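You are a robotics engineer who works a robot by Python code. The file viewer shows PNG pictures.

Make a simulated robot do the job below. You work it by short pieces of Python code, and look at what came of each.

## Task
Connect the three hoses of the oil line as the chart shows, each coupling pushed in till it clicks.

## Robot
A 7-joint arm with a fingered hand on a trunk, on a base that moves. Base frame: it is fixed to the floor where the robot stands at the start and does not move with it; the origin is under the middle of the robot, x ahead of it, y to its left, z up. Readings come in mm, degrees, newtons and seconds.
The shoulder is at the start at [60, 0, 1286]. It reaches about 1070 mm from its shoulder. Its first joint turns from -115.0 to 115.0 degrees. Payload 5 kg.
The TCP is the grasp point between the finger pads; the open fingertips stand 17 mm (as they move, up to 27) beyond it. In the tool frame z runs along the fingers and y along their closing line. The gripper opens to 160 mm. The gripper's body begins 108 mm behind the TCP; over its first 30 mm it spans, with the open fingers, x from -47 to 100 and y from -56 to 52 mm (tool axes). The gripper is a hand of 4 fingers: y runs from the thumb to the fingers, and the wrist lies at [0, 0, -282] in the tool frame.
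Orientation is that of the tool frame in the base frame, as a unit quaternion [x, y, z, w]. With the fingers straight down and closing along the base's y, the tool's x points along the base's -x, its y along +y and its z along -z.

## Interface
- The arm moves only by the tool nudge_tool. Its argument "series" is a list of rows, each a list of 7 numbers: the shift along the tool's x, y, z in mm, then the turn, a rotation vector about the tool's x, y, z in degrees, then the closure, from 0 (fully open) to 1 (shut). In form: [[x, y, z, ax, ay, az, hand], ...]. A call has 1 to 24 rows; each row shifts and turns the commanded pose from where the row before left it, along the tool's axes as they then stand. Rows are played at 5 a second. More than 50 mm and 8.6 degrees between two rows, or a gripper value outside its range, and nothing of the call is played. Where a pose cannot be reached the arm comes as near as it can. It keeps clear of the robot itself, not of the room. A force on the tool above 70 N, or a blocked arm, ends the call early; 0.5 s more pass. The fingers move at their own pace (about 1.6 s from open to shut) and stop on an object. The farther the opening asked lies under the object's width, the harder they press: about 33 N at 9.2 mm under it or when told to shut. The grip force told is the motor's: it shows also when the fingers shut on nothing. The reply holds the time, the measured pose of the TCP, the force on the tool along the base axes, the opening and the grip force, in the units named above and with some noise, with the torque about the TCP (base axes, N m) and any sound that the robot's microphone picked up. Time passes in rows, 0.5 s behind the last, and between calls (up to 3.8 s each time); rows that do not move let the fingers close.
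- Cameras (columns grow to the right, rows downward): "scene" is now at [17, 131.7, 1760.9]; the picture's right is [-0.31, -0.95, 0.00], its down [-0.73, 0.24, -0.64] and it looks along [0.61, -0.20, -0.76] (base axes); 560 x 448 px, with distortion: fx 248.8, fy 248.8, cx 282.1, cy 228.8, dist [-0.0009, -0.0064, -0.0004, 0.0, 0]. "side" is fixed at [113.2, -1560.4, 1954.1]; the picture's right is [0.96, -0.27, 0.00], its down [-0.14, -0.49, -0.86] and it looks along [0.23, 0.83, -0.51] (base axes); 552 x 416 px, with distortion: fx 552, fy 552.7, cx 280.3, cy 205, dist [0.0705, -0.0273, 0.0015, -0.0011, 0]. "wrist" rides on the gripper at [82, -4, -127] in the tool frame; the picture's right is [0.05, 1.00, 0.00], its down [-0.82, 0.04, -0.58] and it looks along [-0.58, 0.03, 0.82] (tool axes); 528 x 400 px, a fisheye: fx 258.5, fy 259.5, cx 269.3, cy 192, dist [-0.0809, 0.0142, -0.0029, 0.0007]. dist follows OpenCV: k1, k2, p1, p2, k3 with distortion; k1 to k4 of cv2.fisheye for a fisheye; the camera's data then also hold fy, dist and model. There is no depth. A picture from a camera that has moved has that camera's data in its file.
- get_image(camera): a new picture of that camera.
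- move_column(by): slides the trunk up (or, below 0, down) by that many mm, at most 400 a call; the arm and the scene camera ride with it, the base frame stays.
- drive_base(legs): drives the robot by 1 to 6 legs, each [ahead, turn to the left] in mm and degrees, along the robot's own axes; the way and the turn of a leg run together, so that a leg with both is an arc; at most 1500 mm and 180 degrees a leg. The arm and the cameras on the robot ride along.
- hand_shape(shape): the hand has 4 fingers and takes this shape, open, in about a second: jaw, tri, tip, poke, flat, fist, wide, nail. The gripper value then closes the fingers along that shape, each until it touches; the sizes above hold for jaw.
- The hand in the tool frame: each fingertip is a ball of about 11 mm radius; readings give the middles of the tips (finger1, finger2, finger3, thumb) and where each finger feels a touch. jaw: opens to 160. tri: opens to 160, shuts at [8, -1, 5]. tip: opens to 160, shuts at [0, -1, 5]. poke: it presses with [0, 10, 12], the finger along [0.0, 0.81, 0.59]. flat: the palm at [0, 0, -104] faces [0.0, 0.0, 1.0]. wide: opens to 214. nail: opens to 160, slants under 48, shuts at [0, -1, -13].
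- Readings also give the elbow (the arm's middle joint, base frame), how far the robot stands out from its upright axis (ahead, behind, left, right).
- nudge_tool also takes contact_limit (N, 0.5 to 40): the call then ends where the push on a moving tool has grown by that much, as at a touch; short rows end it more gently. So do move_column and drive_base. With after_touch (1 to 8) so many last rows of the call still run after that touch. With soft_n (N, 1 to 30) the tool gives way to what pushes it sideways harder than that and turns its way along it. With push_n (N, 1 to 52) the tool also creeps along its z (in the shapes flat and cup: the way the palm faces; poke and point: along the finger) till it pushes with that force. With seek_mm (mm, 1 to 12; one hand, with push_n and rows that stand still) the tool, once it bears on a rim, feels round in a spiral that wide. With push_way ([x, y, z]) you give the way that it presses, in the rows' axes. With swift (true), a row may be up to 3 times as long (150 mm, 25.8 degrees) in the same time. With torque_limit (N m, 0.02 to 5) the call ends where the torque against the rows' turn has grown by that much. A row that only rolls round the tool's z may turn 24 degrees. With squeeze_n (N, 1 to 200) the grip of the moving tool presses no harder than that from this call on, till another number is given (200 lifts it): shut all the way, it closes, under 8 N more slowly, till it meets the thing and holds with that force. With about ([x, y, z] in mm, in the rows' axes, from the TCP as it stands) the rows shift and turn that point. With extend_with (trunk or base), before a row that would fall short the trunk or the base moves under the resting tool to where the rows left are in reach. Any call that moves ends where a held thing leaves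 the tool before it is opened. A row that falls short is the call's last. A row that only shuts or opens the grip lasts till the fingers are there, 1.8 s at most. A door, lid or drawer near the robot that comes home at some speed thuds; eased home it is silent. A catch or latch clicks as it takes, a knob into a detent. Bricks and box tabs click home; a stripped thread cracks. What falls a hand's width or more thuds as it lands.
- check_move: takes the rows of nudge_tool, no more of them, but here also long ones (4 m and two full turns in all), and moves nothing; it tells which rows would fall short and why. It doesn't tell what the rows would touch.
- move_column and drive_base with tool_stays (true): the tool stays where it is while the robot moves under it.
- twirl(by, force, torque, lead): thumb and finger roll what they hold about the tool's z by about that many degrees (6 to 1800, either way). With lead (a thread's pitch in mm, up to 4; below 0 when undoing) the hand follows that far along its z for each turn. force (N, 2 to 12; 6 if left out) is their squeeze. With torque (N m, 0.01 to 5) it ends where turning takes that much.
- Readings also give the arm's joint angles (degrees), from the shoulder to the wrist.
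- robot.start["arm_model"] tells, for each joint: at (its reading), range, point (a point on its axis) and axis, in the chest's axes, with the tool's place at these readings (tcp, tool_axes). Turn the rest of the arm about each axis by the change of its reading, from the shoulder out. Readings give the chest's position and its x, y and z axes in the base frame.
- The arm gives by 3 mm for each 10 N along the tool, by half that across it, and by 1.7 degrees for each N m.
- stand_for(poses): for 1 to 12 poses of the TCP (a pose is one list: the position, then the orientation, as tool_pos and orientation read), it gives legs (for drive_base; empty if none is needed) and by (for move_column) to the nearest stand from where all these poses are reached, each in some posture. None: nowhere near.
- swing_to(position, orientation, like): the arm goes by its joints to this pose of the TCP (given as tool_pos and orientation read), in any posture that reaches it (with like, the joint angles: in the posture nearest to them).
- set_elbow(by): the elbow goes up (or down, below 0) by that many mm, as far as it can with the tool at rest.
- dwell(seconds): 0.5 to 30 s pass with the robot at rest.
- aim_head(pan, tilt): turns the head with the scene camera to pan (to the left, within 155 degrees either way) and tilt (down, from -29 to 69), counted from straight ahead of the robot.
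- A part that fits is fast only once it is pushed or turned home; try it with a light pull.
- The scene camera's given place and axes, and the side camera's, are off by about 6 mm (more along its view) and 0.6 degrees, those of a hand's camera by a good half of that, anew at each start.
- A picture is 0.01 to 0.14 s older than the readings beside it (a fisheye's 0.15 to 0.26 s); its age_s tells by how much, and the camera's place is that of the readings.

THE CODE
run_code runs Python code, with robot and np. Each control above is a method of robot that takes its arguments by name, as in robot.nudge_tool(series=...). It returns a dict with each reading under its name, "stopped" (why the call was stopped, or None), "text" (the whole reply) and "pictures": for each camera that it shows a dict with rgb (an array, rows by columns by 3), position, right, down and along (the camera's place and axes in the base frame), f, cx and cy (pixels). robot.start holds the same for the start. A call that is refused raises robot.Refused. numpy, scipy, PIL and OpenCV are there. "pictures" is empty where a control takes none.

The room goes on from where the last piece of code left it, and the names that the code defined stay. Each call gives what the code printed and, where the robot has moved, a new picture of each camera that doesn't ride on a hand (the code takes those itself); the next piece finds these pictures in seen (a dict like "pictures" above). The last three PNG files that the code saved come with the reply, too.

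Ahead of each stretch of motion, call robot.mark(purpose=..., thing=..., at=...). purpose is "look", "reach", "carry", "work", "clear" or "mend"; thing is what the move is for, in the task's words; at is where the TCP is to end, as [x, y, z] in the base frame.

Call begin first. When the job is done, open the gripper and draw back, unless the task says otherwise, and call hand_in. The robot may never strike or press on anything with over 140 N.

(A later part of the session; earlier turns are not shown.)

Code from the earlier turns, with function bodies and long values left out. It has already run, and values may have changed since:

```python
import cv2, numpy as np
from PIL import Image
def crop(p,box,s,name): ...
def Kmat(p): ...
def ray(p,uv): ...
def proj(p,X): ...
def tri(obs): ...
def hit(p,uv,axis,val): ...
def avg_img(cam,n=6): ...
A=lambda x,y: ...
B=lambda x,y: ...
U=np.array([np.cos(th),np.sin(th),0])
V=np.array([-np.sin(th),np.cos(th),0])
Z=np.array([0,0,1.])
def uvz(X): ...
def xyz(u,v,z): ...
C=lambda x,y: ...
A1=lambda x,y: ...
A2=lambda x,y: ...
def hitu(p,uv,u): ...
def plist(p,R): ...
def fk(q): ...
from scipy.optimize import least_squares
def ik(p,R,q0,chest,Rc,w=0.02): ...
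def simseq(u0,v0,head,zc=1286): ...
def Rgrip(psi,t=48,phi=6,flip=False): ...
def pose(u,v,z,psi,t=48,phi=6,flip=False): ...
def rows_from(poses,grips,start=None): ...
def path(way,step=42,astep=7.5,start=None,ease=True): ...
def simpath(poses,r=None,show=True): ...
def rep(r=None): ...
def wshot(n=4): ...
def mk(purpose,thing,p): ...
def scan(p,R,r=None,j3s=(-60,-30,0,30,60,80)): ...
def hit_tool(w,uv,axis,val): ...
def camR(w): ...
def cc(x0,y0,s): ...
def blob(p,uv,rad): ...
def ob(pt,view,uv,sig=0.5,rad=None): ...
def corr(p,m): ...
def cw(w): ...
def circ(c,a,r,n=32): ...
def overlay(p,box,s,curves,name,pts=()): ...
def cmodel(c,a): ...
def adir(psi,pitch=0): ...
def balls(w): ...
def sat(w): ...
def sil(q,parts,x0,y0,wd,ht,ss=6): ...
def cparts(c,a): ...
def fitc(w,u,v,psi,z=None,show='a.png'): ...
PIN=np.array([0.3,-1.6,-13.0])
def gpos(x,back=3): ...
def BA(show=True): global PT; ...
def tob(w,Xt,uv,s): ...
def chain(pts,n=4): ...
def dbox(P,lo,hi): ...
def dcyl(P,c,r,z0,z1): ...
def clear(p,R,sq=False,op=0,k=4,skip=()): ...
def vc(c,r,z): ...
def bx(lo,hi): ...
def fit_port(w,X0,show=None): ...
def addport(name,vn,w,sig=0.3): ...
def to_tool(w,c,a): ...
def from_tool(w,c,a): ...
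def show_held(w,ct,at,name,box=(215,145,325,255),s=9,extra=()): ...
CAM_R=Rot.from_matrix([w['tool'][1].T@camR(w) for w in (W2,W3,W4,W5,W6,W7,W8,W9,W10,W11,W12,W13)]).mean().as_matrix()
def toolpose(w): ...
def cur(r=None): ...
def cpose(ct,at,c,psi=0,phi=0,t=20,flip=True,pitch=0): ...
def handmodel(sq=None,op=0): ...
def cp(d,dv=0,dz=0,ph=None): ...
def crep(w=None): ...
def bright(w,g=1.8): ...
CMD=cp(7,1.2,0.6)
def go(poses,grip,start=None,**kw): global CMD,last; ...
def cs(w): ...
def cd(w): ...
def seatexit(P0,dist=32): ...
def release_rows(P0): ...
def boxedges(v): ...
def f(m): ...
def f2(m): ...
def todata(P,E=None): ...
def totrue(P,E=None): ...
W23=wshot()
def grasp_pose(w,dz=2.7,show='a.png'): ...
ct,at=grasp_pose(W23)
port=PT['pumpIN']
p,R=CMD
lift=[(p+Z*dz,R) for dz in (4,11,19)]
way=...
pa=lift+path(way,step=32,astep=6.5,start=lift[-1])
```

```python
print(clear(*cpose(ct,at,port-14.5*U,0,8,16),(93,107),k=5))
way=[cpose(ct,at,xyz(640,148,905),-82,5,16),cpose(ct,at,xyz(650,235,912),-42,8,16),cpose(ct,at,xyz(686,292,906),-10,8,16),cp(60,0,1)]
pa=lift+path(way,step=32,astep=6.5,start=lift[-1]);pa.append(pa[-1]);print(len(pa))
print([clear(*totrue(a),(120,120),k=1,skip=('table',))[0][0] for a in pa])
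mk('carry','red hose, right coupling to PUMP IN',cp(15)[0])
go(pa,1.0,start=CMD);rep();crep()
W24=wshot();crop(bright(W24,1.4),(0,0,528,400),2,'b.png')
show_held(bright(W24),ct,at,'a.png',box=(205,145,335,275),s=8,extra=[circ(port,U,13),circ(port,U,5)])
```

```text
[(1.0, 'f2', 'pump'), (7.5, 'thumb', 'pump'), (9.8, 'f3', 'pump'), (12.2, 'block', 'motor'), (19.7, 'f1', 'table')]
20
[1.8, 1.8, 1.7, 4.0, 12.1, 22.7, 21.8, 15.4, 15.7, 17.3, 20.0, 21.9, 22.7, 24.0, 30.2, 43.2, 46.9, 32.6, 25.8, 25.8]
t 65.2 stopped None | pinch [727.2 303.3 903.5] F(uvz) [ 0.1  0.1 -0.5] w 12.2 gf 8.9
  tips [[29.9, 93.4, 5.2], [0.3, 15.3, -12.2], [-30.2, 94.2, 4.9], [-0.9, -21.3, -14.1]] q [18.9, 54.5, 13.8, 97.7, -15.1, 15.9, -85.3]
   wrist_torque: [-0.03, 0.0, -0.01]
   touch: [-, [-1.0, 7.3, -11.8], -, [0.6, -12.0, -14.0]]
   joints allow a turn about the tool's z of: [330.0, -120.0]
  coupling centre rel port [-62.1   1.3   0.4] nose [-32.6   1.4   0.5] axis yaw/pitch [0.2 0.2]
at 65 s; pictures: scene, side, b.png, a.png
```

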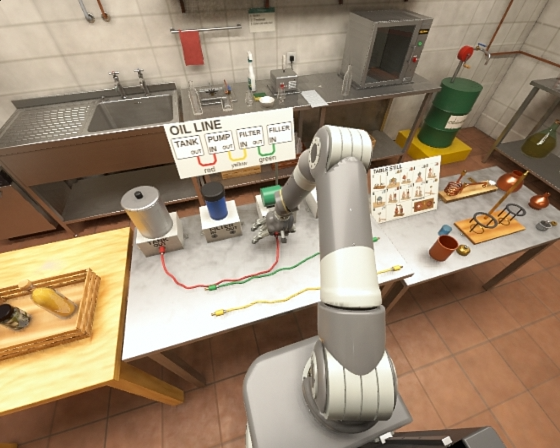

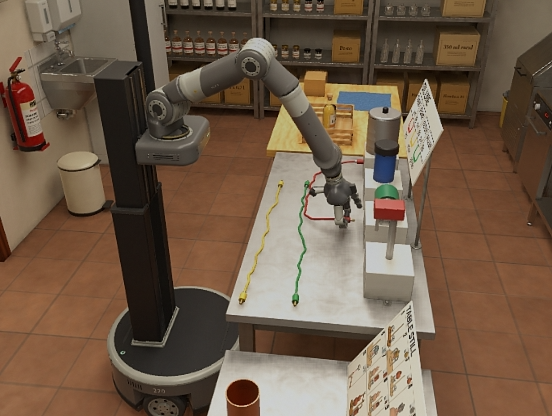

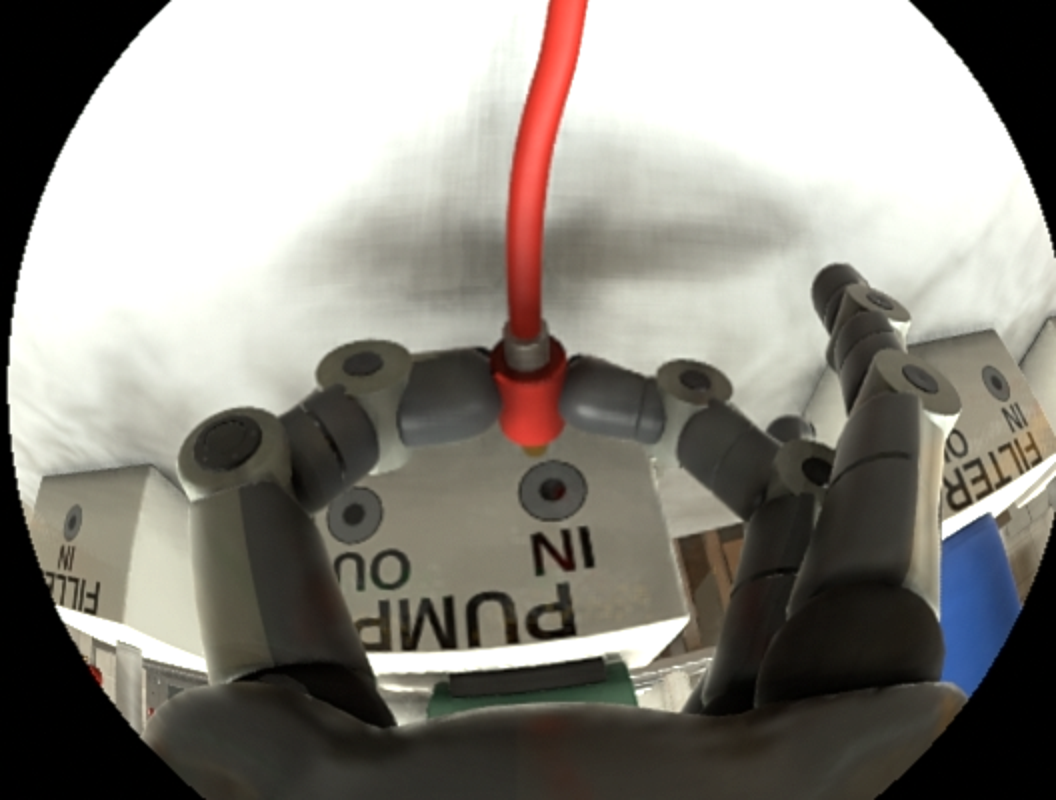

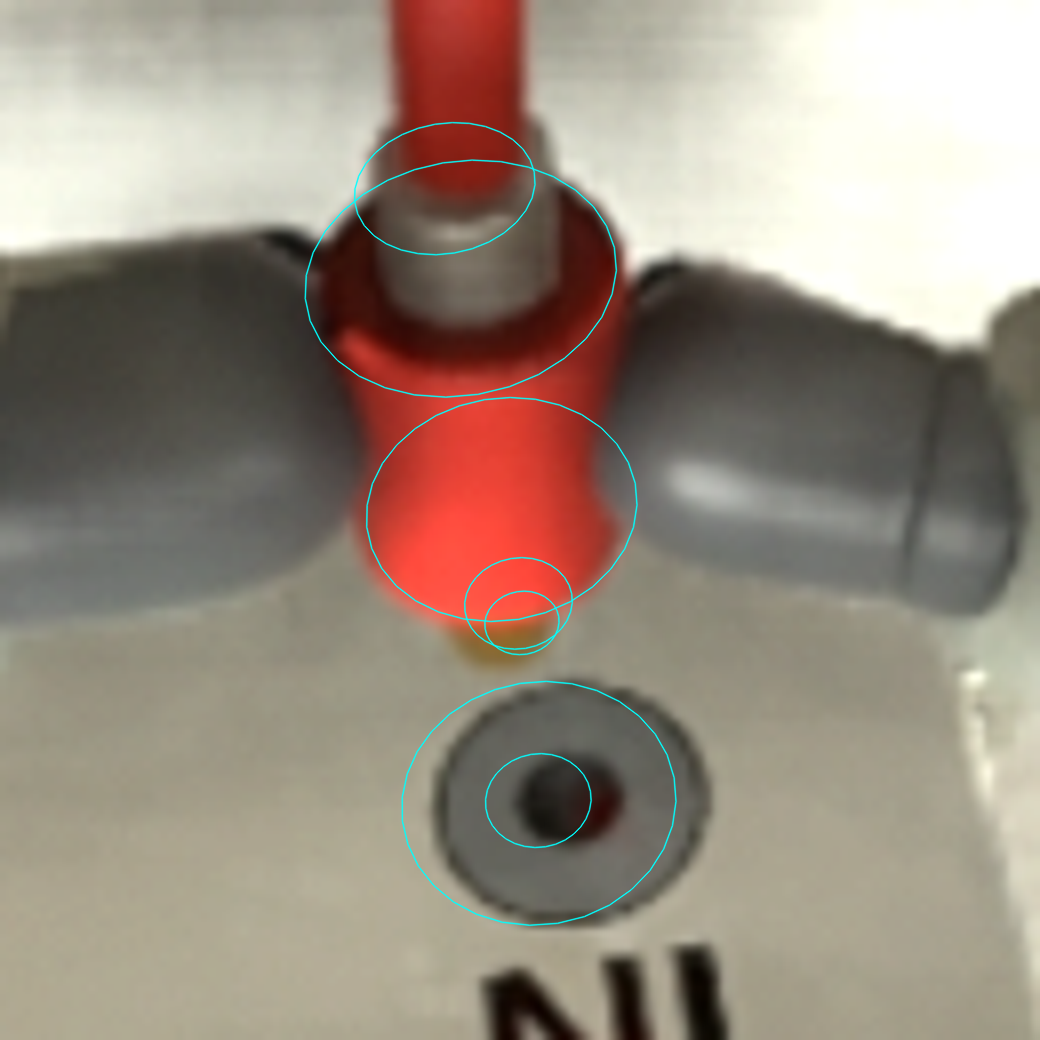

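```python
def pnp(w,obs,prior=(4,0.7)):
    q=cw(w)
    def f(m): return np.r_[np.concatenate([(proj(corr(q,m),X)-uv)/s for X,uv,s in obs]),m/np.r_[[prior[0]]*3,[prior[1]]*3]]
    s=least_squares(f,np.zeros(6));qq=corr(q,s.x);E=(q['position'].copy(),qq['position'].copy(),camR(qq)@camR(q).T)
    p,R=toolpose(w);print('pnp res',s.fun[:-6],'tcp true-data',uvz(totrue((p,R),E)[0]-p),'rot',np.round(uvz(camR(q)@s.x[3:]),2).tolist());return E
def portobs(w,name,uv0,sig=0.4):
    X,uv=fit_port(w,hitu(cw(w),uv0,PT[name]@U));return (PT[name],uv,sig)
ob24=[portobs(W24,'pumpIN',C(552,490),0.3),portobs(W24,'pumpOUT',C(353,514),0.3),portobs(W24,'fillIN',C(73,522),0.8),portobs(W24,'filtIN',C(995,382),0.8)]
print([o[1]*2+.5 for o in ob24])
Ecor=pnp(W24,ob24)
port=todata((PT['pumpIN'],np.eye(3)))[0];print(uvz(port),uvz(PT['pumpIN']))
def tweak(ct,at,dy=0,dd=0,dalong=0,yaw=0,pitch=0):
    up=np.cross(at,[0,1,0.]);up/=np.linalg.norm(up);up*=-np.sign(up[2])
    a=at+np.radians(yaw)*np.array([0,1,0.])+np.radians(pitch)*up
    return ct+CAM_R@np.array([dy,dd,dalong]),a/np.linalg.norm(a)
ct2,at2=tweak(ct,at,-0.1,0.1,-1.0,-4.2,0.7);print(ct2,np.round(at2,3).tolist())
show_held(bright(W24),ct2,at2,'a.png',box=(205,145,335,275),s=8,extra=[circ(port,U,13),circ(port,U,5)])
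```

```text
[array([552. , 489.9]), array([353.3, 513.9]), array([ 71.9, 522.2]), array([996.2, 382.5])]
pnp res [ 0.1 -0.3 -0.1  0.3  0.2 -0.1 -0.3  0.1] tcp true-data [ 0.7 -2.8 -1. ] rot [-0.52, 0.04, -0.27]
[789.9 304.1 901.6] [790.6 301.2 900.5]
[  0.1  -2.5 -10.9] [-0.961, 0.072, 0.266]
at 65 s; pictures: a.png
```

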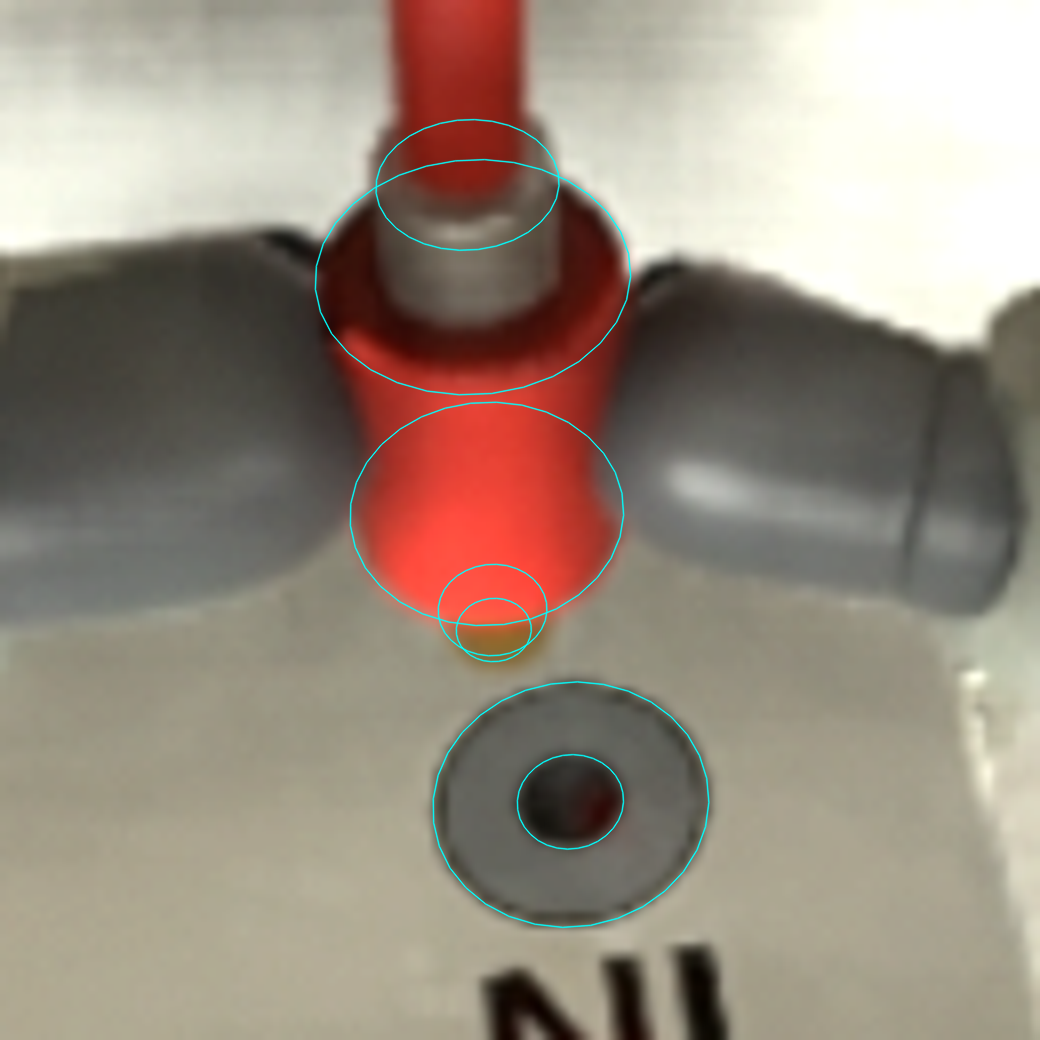

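```python
ct,at=tweak(ct2,at2,0.1,0,0.5,0.2,0)
pa=path([cp(48),cp(36)],step=11,astep=3);print(len(pa))
go(pa,1.0);rep();crep()
W25=wshot();show_held(bright(W25),ct,at,'a.png',extra=[circ(port,U,13),circ(port,U,5)])
```

```text
4
t 66.5 stopped None | pinch [753.7 302.  903.3] F(uvz) [0.6 0.8 0.7] w 12.2 gf 9.1
  tips [[30.3, 93.3, 4.9], [0.3, 15.5, -10.7], [-29.9, 93.4, 3.4], [-0.9, -21.3, -14.1]] q [18.9, 57.3, 14.8, 90.9, -15.7, 22.2, -92.3]
   wrist_torque: [0.01, 0.0, -0.05]
   touch: [-, [-1.0, 7.3, -12.7], -, [0.9, -12.4, -14.6]]
   joints allow a turn about the tool's z of: [330.0, -110.0]
  coupling centre rel port [-34.7  -1.2  -0.2] nose [-5.2 -1.  -0.3] axis yaw/pitch [ 0.2 -0.2]
at 66 s; pictures: scene, side, a.png
```

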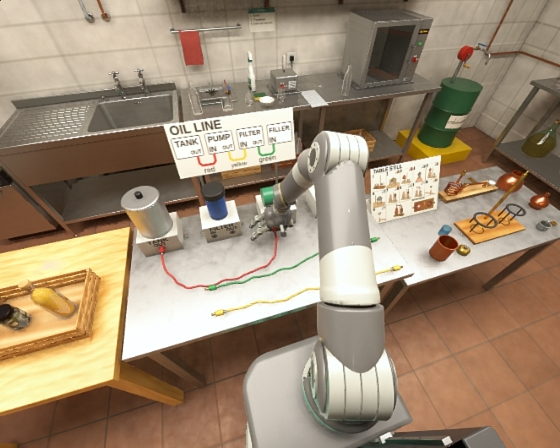

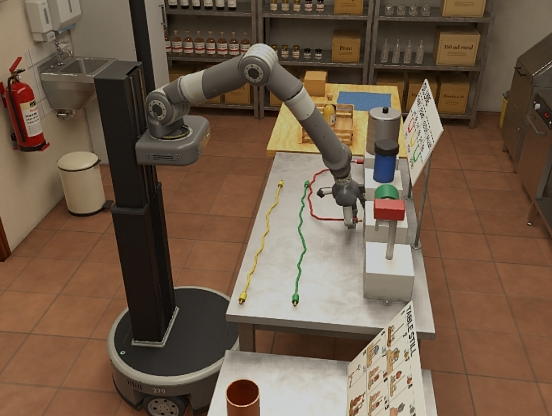

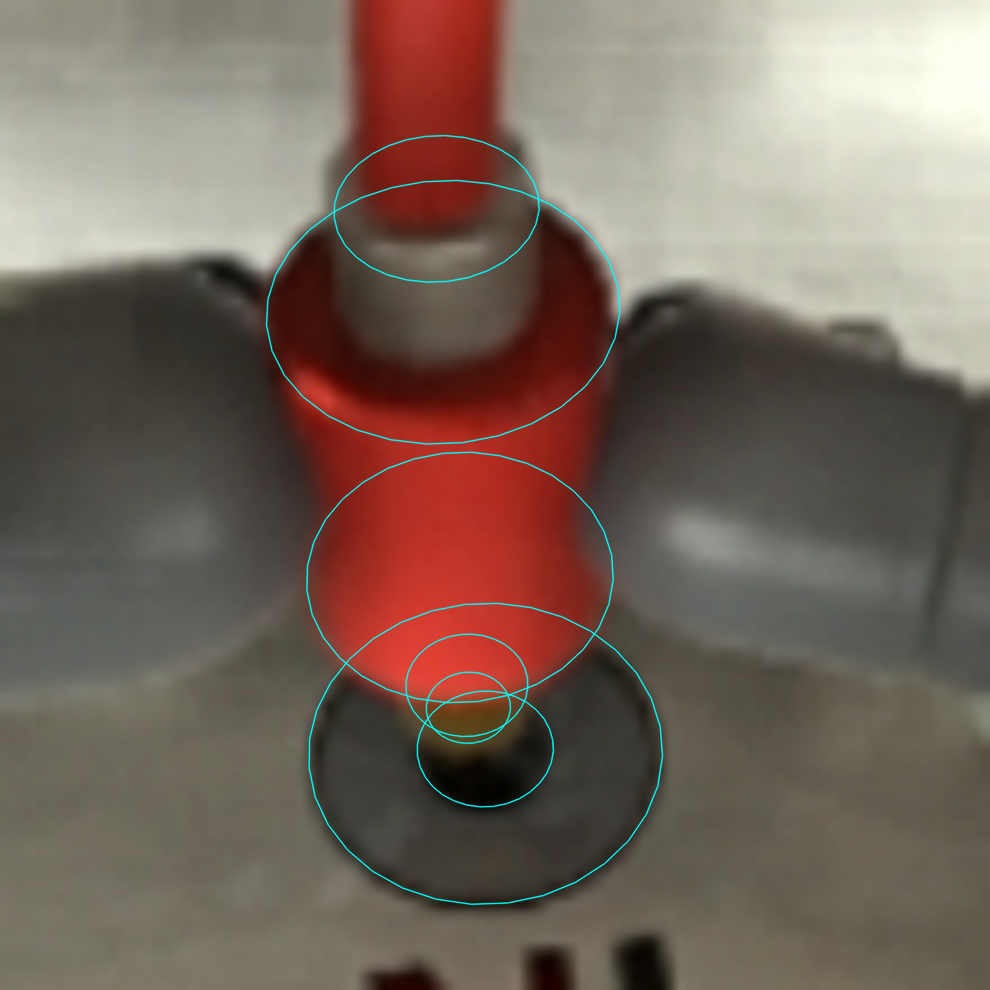

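```python
def heard(r): return [l for l in r['text'].split('\n') if 'heard' in l]
def insert(thing,dv=0,dz=0,dend=8.5):
    mk('work',thing,cp(15)[0])
    r=go([cp(d,dv,dz) for d in (32.5,29,26,23)],1.0,contact_limit=5);rep();crep()
    if r['stopped']: return r
    r=go([cp(d,dv,dz) for d in (20,17,14.5,12,10,dend)],1.0,start=CMD,contact_limit=22);rep();crep()
    return r
r=insert('red hose, right coupling into PUMP IN',0.3,-0.2)
W26=wshot();show_held(bright(W26),ct,at,'a.png',extra=[circ(port,U,13),circ(port,U,5)])
```

```text
t 67.8 stopped None | pinch [764.5 303.9 902.7] F(uvz) [-3.4  0.2  0. ] w 12.2 gf 16.1
  tips [[30.3, 93.3, 4.9], [-0.2, 14.6, -11.9], [-29.9, 93.4, 3.4], [-0.9, -21.3, -14.1]] q [18.5, 58.4, 14.8, 88.4, -16.0, 23.7, -92.5]
   wrist_torque: [-0.02, -0.05, -0.05]
   touch: [-, [-1.8, 6.5, -12.6], -, [0.6, -11.1, -14.2]]
   joints allow a turn about the tool's z of: [330.0, -110.0]
  coupling centre rel port [-23.2  -0.2  -0.9] nose [ 6.3 -0.3 -1. ] axis yaw/pitch [-0.1 -0.3]
t 69.4 stopped None | pinch [774.3 305.2 903.8] F(uvz) [-9.8  0.2  1. ] w 11.9 gf 19.9
  tips [[30.3, 93.3, 4.9], [-0.2, 13.5, -11.5], [-29.9, 93.4, 3.4], [0.7, -20.7, -15.0]] q [18.0, 59.5, 14.8, 85.9, -16.4, 25.2, -92.6]
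   wrist_torque: [-0.02, -0.09, -0.03]
   touch: [-, [-0.9, 7.4, -11.7], -, [0.8, -11.9, -13.6]]
   joints allow a turn about the tool's z of: [330.0, -110.0]
   heard: snap
  coupling centre rel port [-12.6  -0.9  -0.7] nose [16.9 -1.  -0.8] axis yaw/pitch [-0.2 -0.1]
at 69 s; pictures: scene, side, a.png
```

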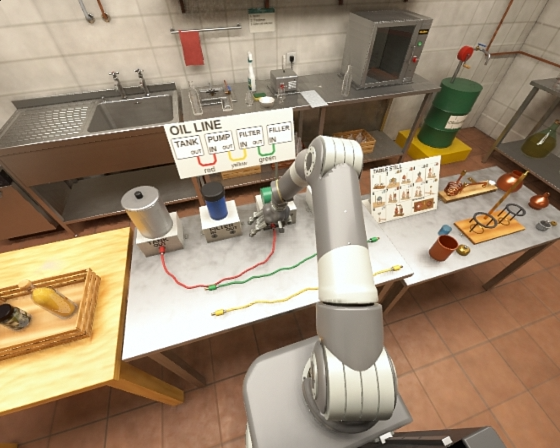

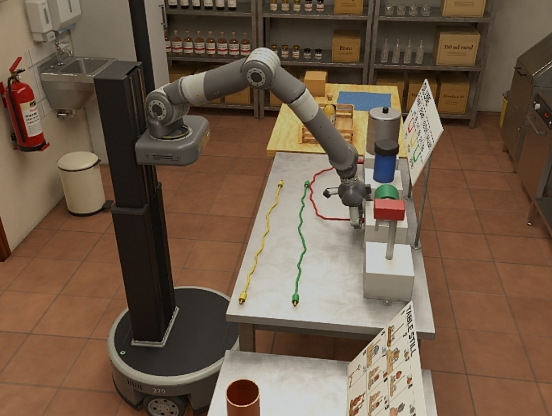

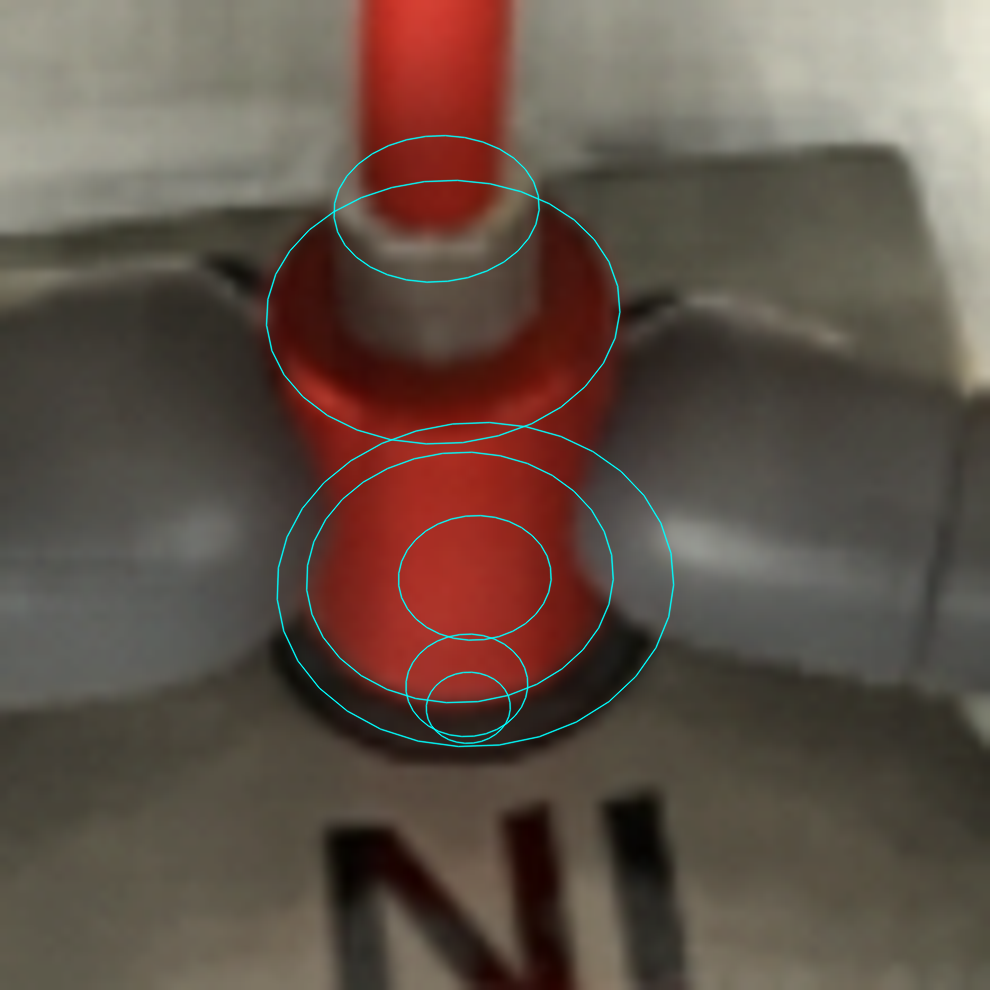

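```python
def pulltest(dv=0,dz=0,d0=12.7):
    go([cp(d,dv,dz) for d in (d0,d0+3,d0+3,d0+3)],1.0,start=CMD);rep();crep()
pulltest(0.3,-0.2,12.7)
W27=wshot();show_held(bright(W27),ct,at,'a.png',extra=[circ(port,U,13),circ(port,U,5)])
S5=avg_img('scene');D5=avg_img('side');crop(S5,(145,215,305,335),7,'b.png');crop(D5,(260,150,380,240),9,'c.png')
```

```text
t 70.6 stopped None | pinch [775.  304.1 902.4] F(uvz) [ 3.1 -0.7 -0.8] w 11.9 gf 19.6
  tips [[30.3, 93.3, 4.9], [-0.2, 13.5, -11.5], [-30.1, 95.4, 5.6], [0.5, -21.9, -15.5]] q [18.0, 59.1, 14.8, 86.5, -16.3, 24.6, -92.5]
   mean force: [2.71, -2.09, -0.06]
   wrist_torque: [0.0, 0.05, 0.04]
   touch: [-, [-0.4, 5.5, -12.4], -, [0.9, -12.3, -14.5]]
   joints allow a turn about the tool's z of: [330.0, -110.0]
  coupling centre rel port [-13.    0.6  -0.8] nose [16.5  0.5 -0.8] axis yaw/pitch [-0.1  0. ]
at 71 s; pictures: scene, side, a.png, b.png, c.png
```

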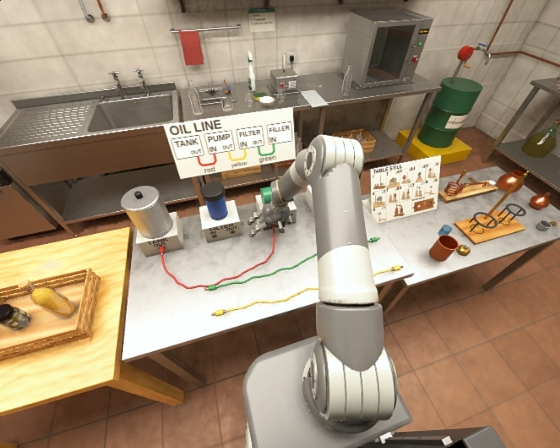

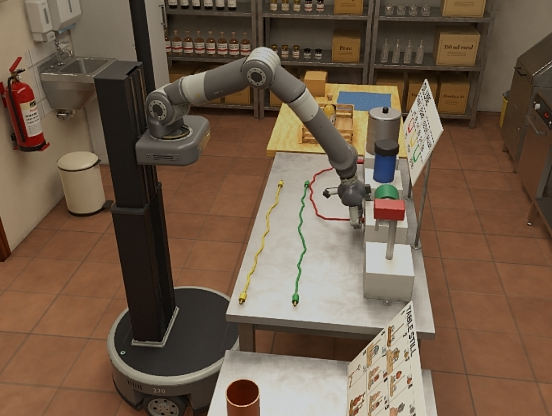

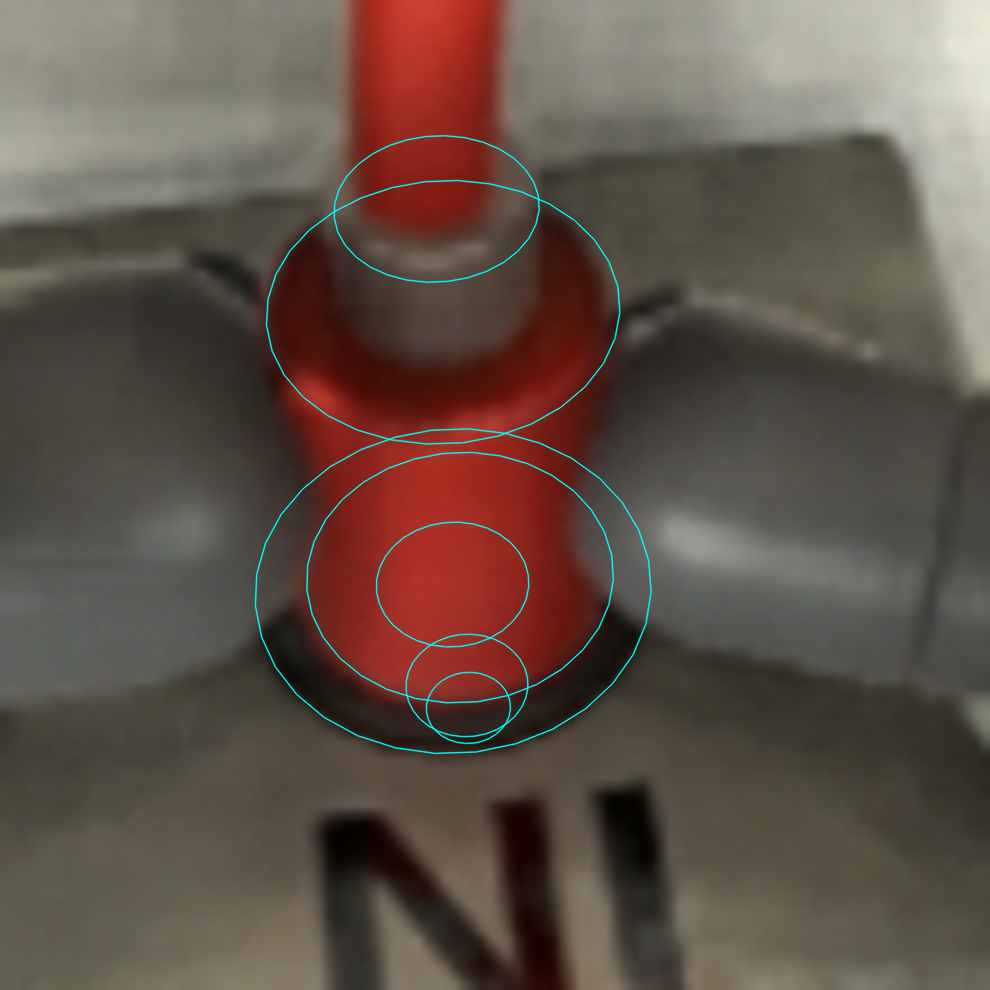

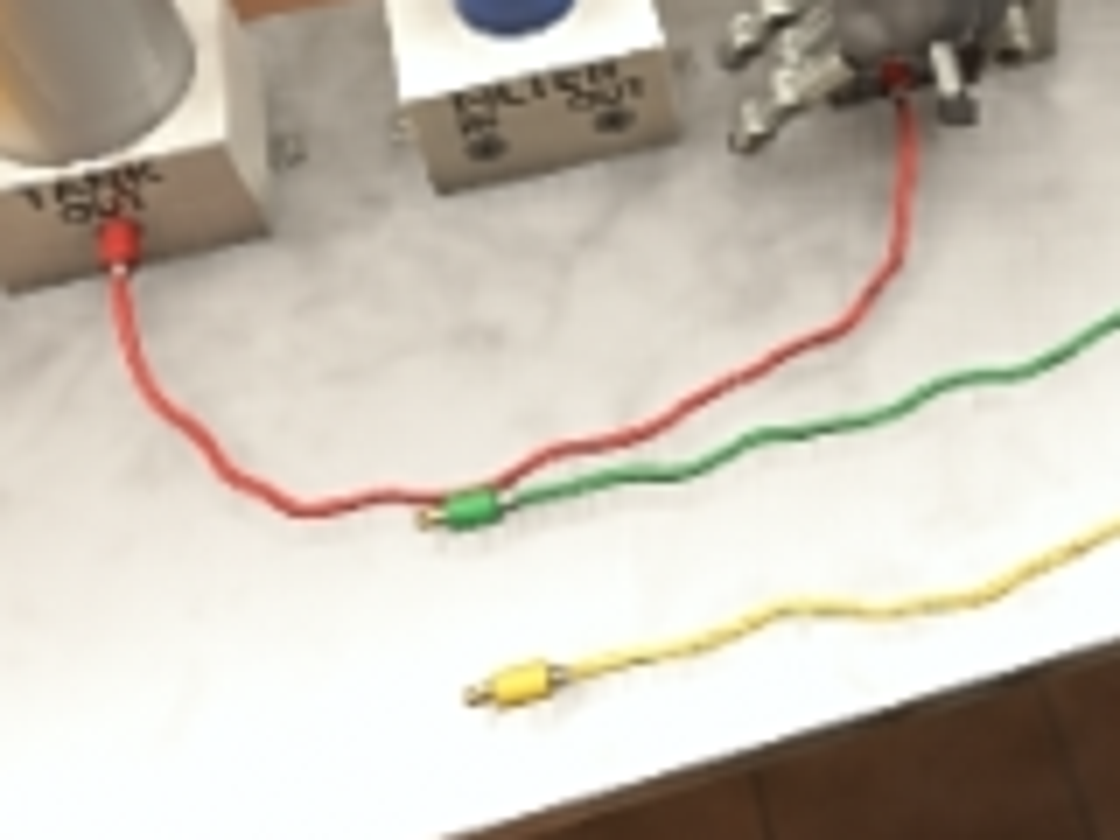

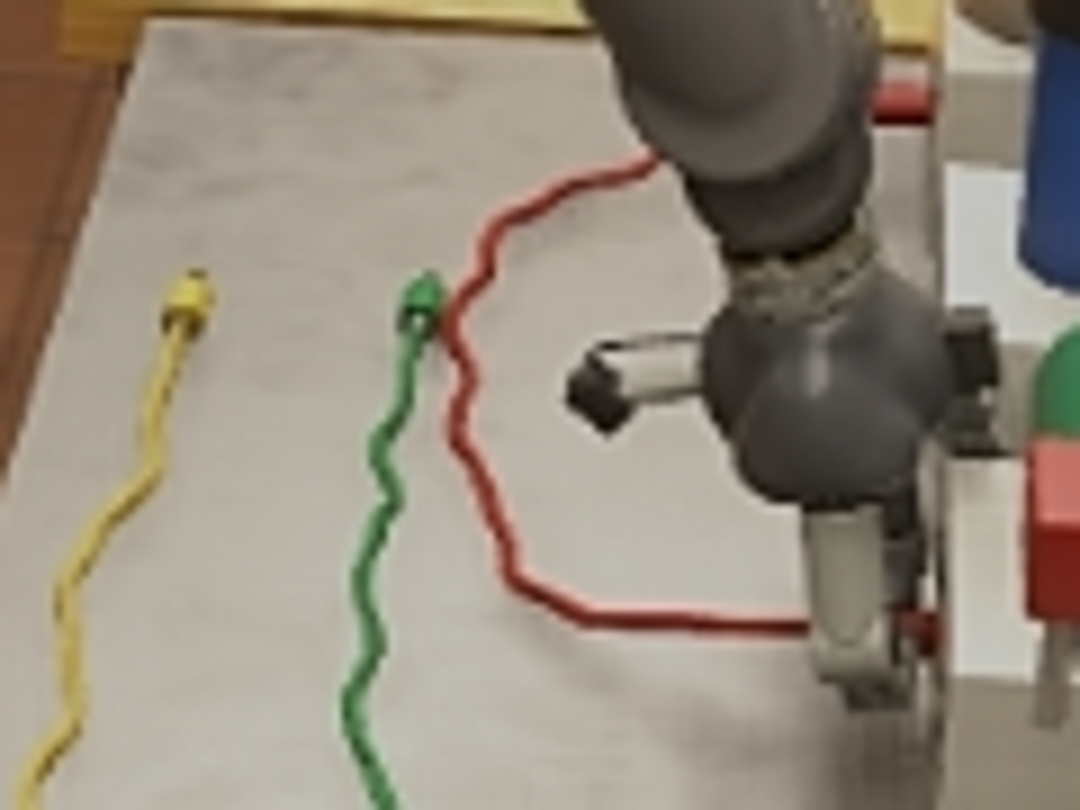

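```python
def leave(thing,way,nxt,nxtat,grip=0.81,step=42):
    p,R=cur();mk('clear',thing,p-R[:,2]*30-U*12)
    go([CMD],0.80,start=CMD);rep()
    p,R=cur()
    ex=[(p-R[:,2]*9-U*3,R),(p-R[:,2]*30-U*12,R)]
    pa=ex+path(way,step=step,astep=7.5,start=ex[-1]);pa.append(pa[-1])
    print(len(pa),min(clear(*a,(125,125),op=5,k=1)[0] for a in pa[1:]))
    mk('reach',nxt,nxtat)
    go(pa,grip);rep()
way=[pose(680,360,945,15,18,6,True),pose(575,560,925,82,20,2,True),pose(565,594,905,93,20,2,True)]
p,R=cur();pa=path(way,start=(p-R[:,2]*30-U*12,R));print(len(pa),min(clear(*a,(125,125),op=5,k=1)[0] for a in pa))
chk=robot.check_move(series=rows_from(pa,[.8]*len(pa)));print(chk['text']);simpath(pa[::3]+pa[-1:]);
```

```text
15 (7.0, 'f3', 'filter')
every row is in reach
fingertips at the last pose, as now bent (base frame): [[650.0, 342.0, 882.0], [734.0, 335.0, 905.0], [669.0, 395.0, 903.0], [768.0, 322.0, 907.0]]
0 [748.6 313.5 921.6] [ 20.   53.   16.4  94.7 -16.5  22.4 -93.6] 0.0 [ 416.1  249.5 1489.5]
1 [676.6 377.7 931.3] [  23.3   47.5   23.4  109.8  -22.    13.5 -102.1] 0.0 [ 391.1  243.8 1521.8]
2 [641.2 441.2 925.3] [  24.5   49.2   30.   112.9  -29.4   14.3 -113.5] 0.0 [ 395.7  239.3 1513.9]
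3 [606.5 504.8 918.9] [  23.3   52.    35.5  113.7  -36.7   17.8 -125.1] 0.0 [ 408.   244.9 1499.5]
4 [573.5 568.5 908.7] [  19.7   56.4   40.   111.8  -43.8   23.8 -137.3] 0.0 [ 427.8  262.1 1475.8]
5 [562.7 598.6 892.9] [  17.3   60.8   41.9  108.4  -47.9   28.1 -143.9] 0.0 [ 443.8  273.4 1450.2]
at 71 s; pictures: scene, side
```

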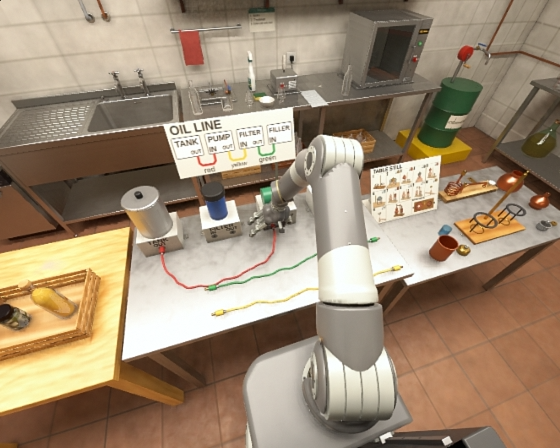

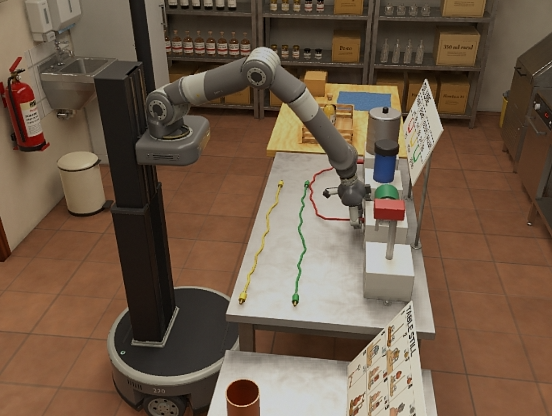

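```python
way=[pose(690,325,945,8,18,6,True),pose(575,560,925,82,20,2,True),pose(565,594,905,93,20,2,True)]
leave('red hose, right coupling',way,'green hose, left coupling',pose(565,598,882,93,20,2,True)[0])
W28=wshot();crop(W28,(0,0,528,400),2,'b.png')
```

```text
t 72.1 stopped None | pinch [773.  305.5 903.3] F(uvz) [-0.2  0.4  0.4] w 31.7 gf 0.1
  tips [[30.6, 123.8, -12.5], [-0.3, 26.7, -11.9], [-29.7, 122.8, -13.0], [-0.1, -28.7, -14.3]] q [18.1, 59.0, 14.8, 86.8, -16.3, 24.4, -92.4]
   mean force: [0.85, -0.71, -0.01]
   wrist_torque: [0.0, 0.01, 0.0]
   joints allow a turn about the tool's z of: [330.0, -110.0]
18 (9.5, 'f3', 'filter')
t 76.0 stopped None | pinch [563.7 594.6 905.9] F(uvz) [-0.4 -0.1 -0.9] w 30.7 gf 0.0
  tips [[31.0, 125.5, -14.7], [0.2, 25.3, -11.5], [-30.2, 122.7, -12.0], [-0.4, -28.2, -14.0]] q [16.5, 59.8, 41.0, 108.9, -46.0, 27.2, -144.4]
   wrist_torque: [-0.01, -0.02, -0.03]
   joints allow a turn about the tool's z of: [360.0, -40.0]
at 76 s; pictures: scene, side, b.png
```

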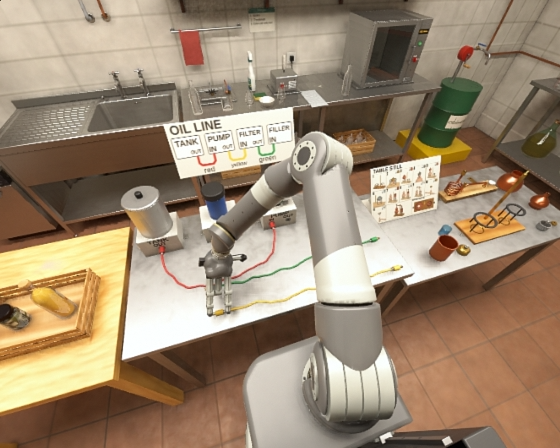

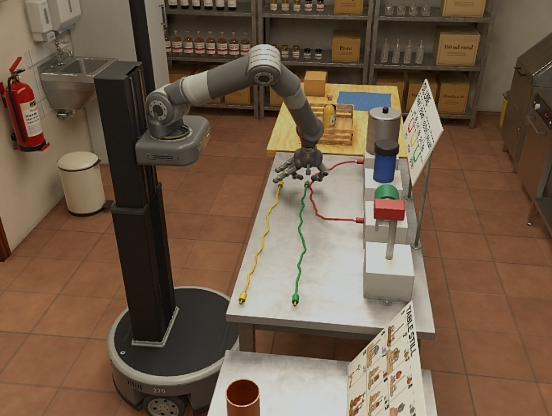

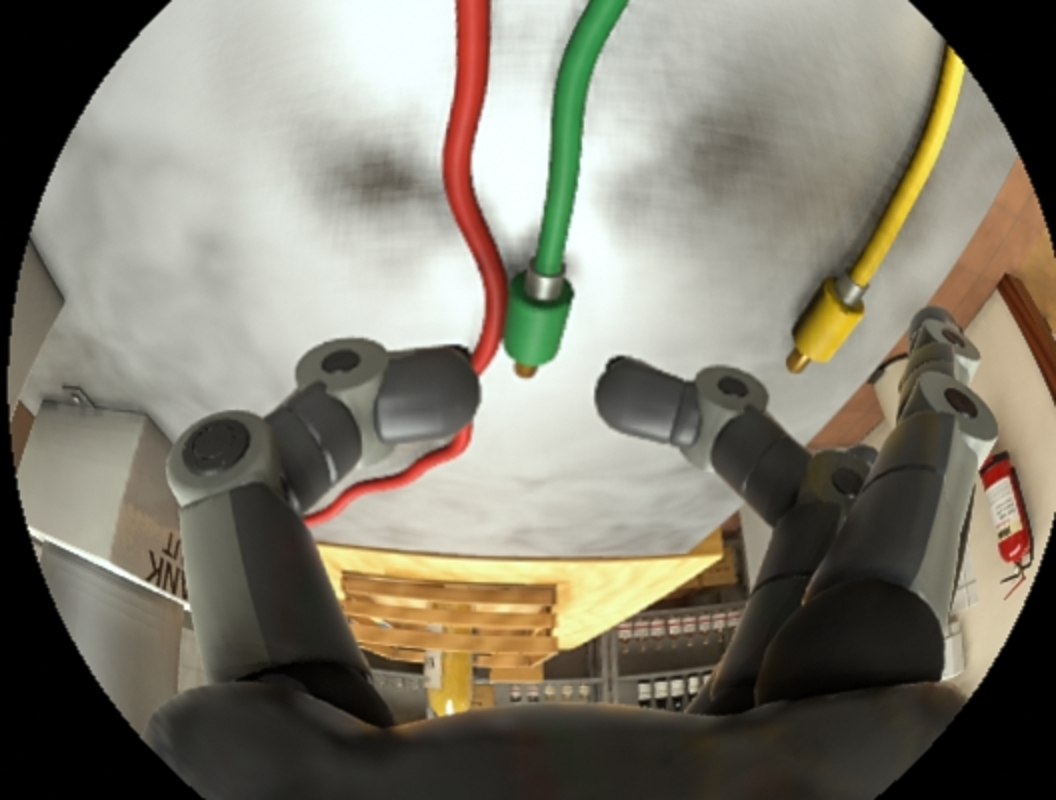

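```python
COL=['green']
def sat(w):
    a=w['rgb'].astype(float);s=(a.max(2)-a.min(2))/(a.max(2)+15)
    h=cv2.cvtColor(w['rgb'],cv2.COLOR_RGB2HSV)[...,0].astype(float)*2
    red=(h<18)|(h>335);grn=(h>85)&(h<180)
    if COL[0]!='red': s=np.where(red,0,s)
    if COL[0]!='green': s=np.where(grn,0,s)
    return s
def topview(q,u0,u1,v0,v1,z=864,s=3,name='a.png',marks=()):
    vv,uu=np.meshgrid(np.arange(v1,v0,-1/s),np.arange(u1,u0,-1/s));X=uu.reshape(-1,1)*U+vv.reshape(-1,1)*V+z*Z
    uv=proj(q,X).astype(np.float32).reshape(uu.shape+(2,));im=cv2.remap(q['rgb'],uv[...,0],uv[...,1],cv2.INTER_CUBIC)
    for u in range(int(np.ceil(u0/20)*20),int(u1),20):
        y=int((u1-u)*s);cv2.line(im,(0,y),(12,y),(0,0,255),1);cv2.putText(im,str(u),(14,y+4),0,.4,(0,0,255),1)
    for v in range(int(np.ceil(v0/20)*20),int(v1),20):
        x=int((v1-v)*s);cv2.line(im,(x,0),(x,12),(0,0,255),1);cv2.putText(im,str(v),(x-12,24),0,.4,(0,0,255),1)
    for u,v,r in marks: cv2.circle(im,(int((v1-v)*s),int((u1-u)*s)),int(r*s),(255,0,255),1,cv2.LINE_AA)
    Image.fromarray(im).save(name)
xg=fitc(W28,565,601,90,show='b.png');print(xg)
COL[0]='yellow';xy=fitc(W28,454,591,90,show=None);print(xy);COL[0]='green'
def lowmarks(P,op=5,zmax=884):
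    out=[]
    for n,S in handmodel((125,123),op).items():
        X=P[0]+S[:,:3]@P[1].T
        for x,r in zip(X,S[:,3]):
            if x[2]-r<zmax: out.append((x@U,x@V,r))
    return out
topview(cw(W28),370,660,440,700,marks=lowmarks(pose(510,590,873,108,20,2,True),zmax=875))
```

```text
[562.5 604.8  88.1]
[451.7 593.3  86.8]
at 76 s; pictures: b.png, a.png
```

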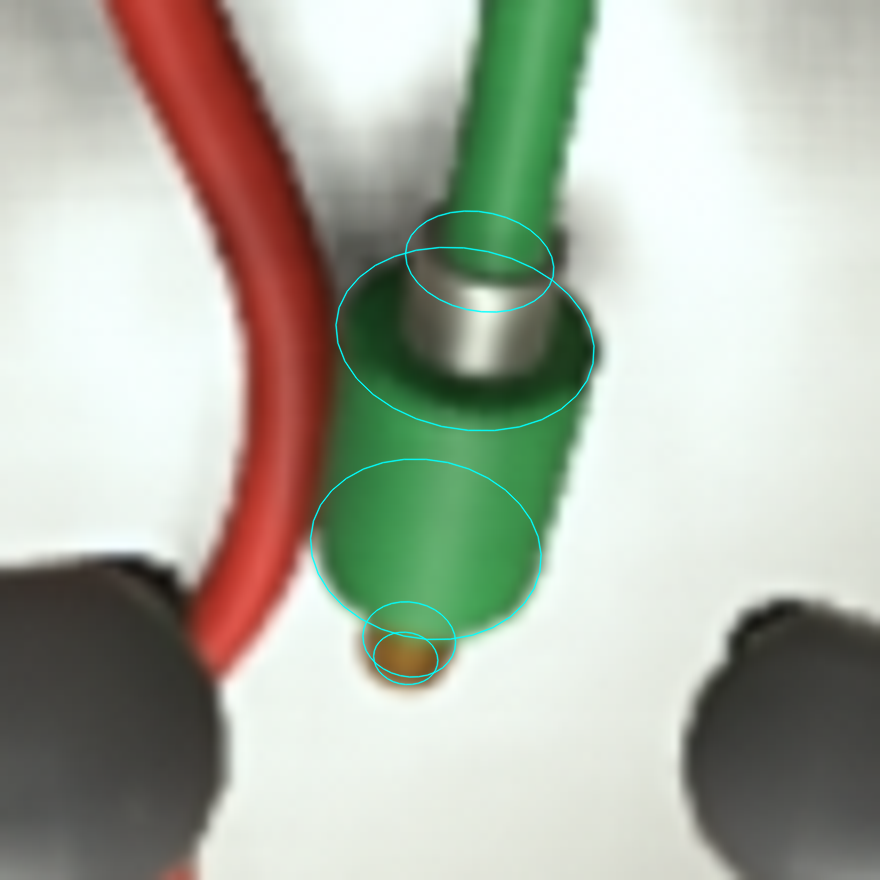

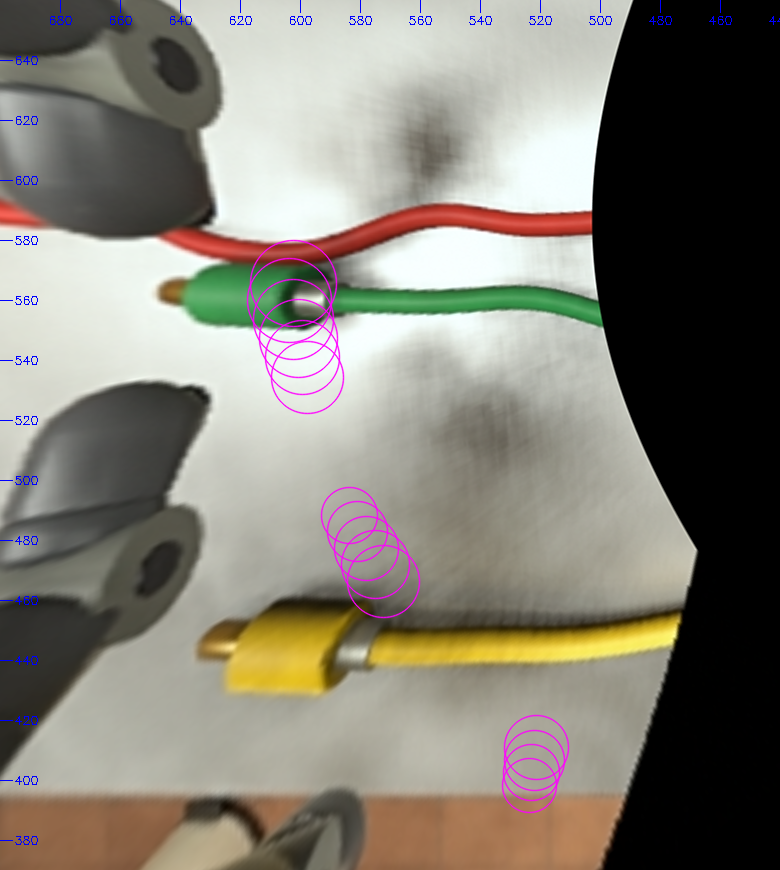

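```python
G=dict(t=20,phi=2,flip=True)
pa=[pose(563,598,899,91,**G),pose(562.5,602,890,89,**G),pose(562.5,603,885,88,**G),pose(561,603,884,88,**G)]
pa+=[pose(u,v,884,ps,**G) for u,v,ps in ((553,603,89),(541,602,92),(528,600,95),(516,597.5,98),(508,595.5,100),(506,595,100.5),(506,595,100.5))]
mk('work','green hose, left coupling: slide it clear of the red hose',pa[-1][0])
go(pa,0.81);rep()
W29=wshot();crop(W29,(0,0,528,400),2,'c.png')
xg=fitc(W29,510,598,98,show='b.png');print(xg)
```

```text
t 78.3 stopped None | pinch [505.9 594.4 881.5] F(uvz) [ 0.4  0.5 -0.7] w 30.7 gf 0.1
  tips [[31.0, 125.5, -14.7], [0.2, 25.3, -11.5], [-30.2, 122.7, -12.0], [-0.4, -28.2, -14.0]] q [15.8, 60.5, 39.4, 115.2, -49.6, 22.2, -145.1]
   wrist_torque: [-0.01, -0.01, 0.02]
   joints allow a turn about the tool's z of: [360.0, -40.0]
[511.7 598.7 105.1]
at 78 s; pictures: scene, side, c.png, b.png
```

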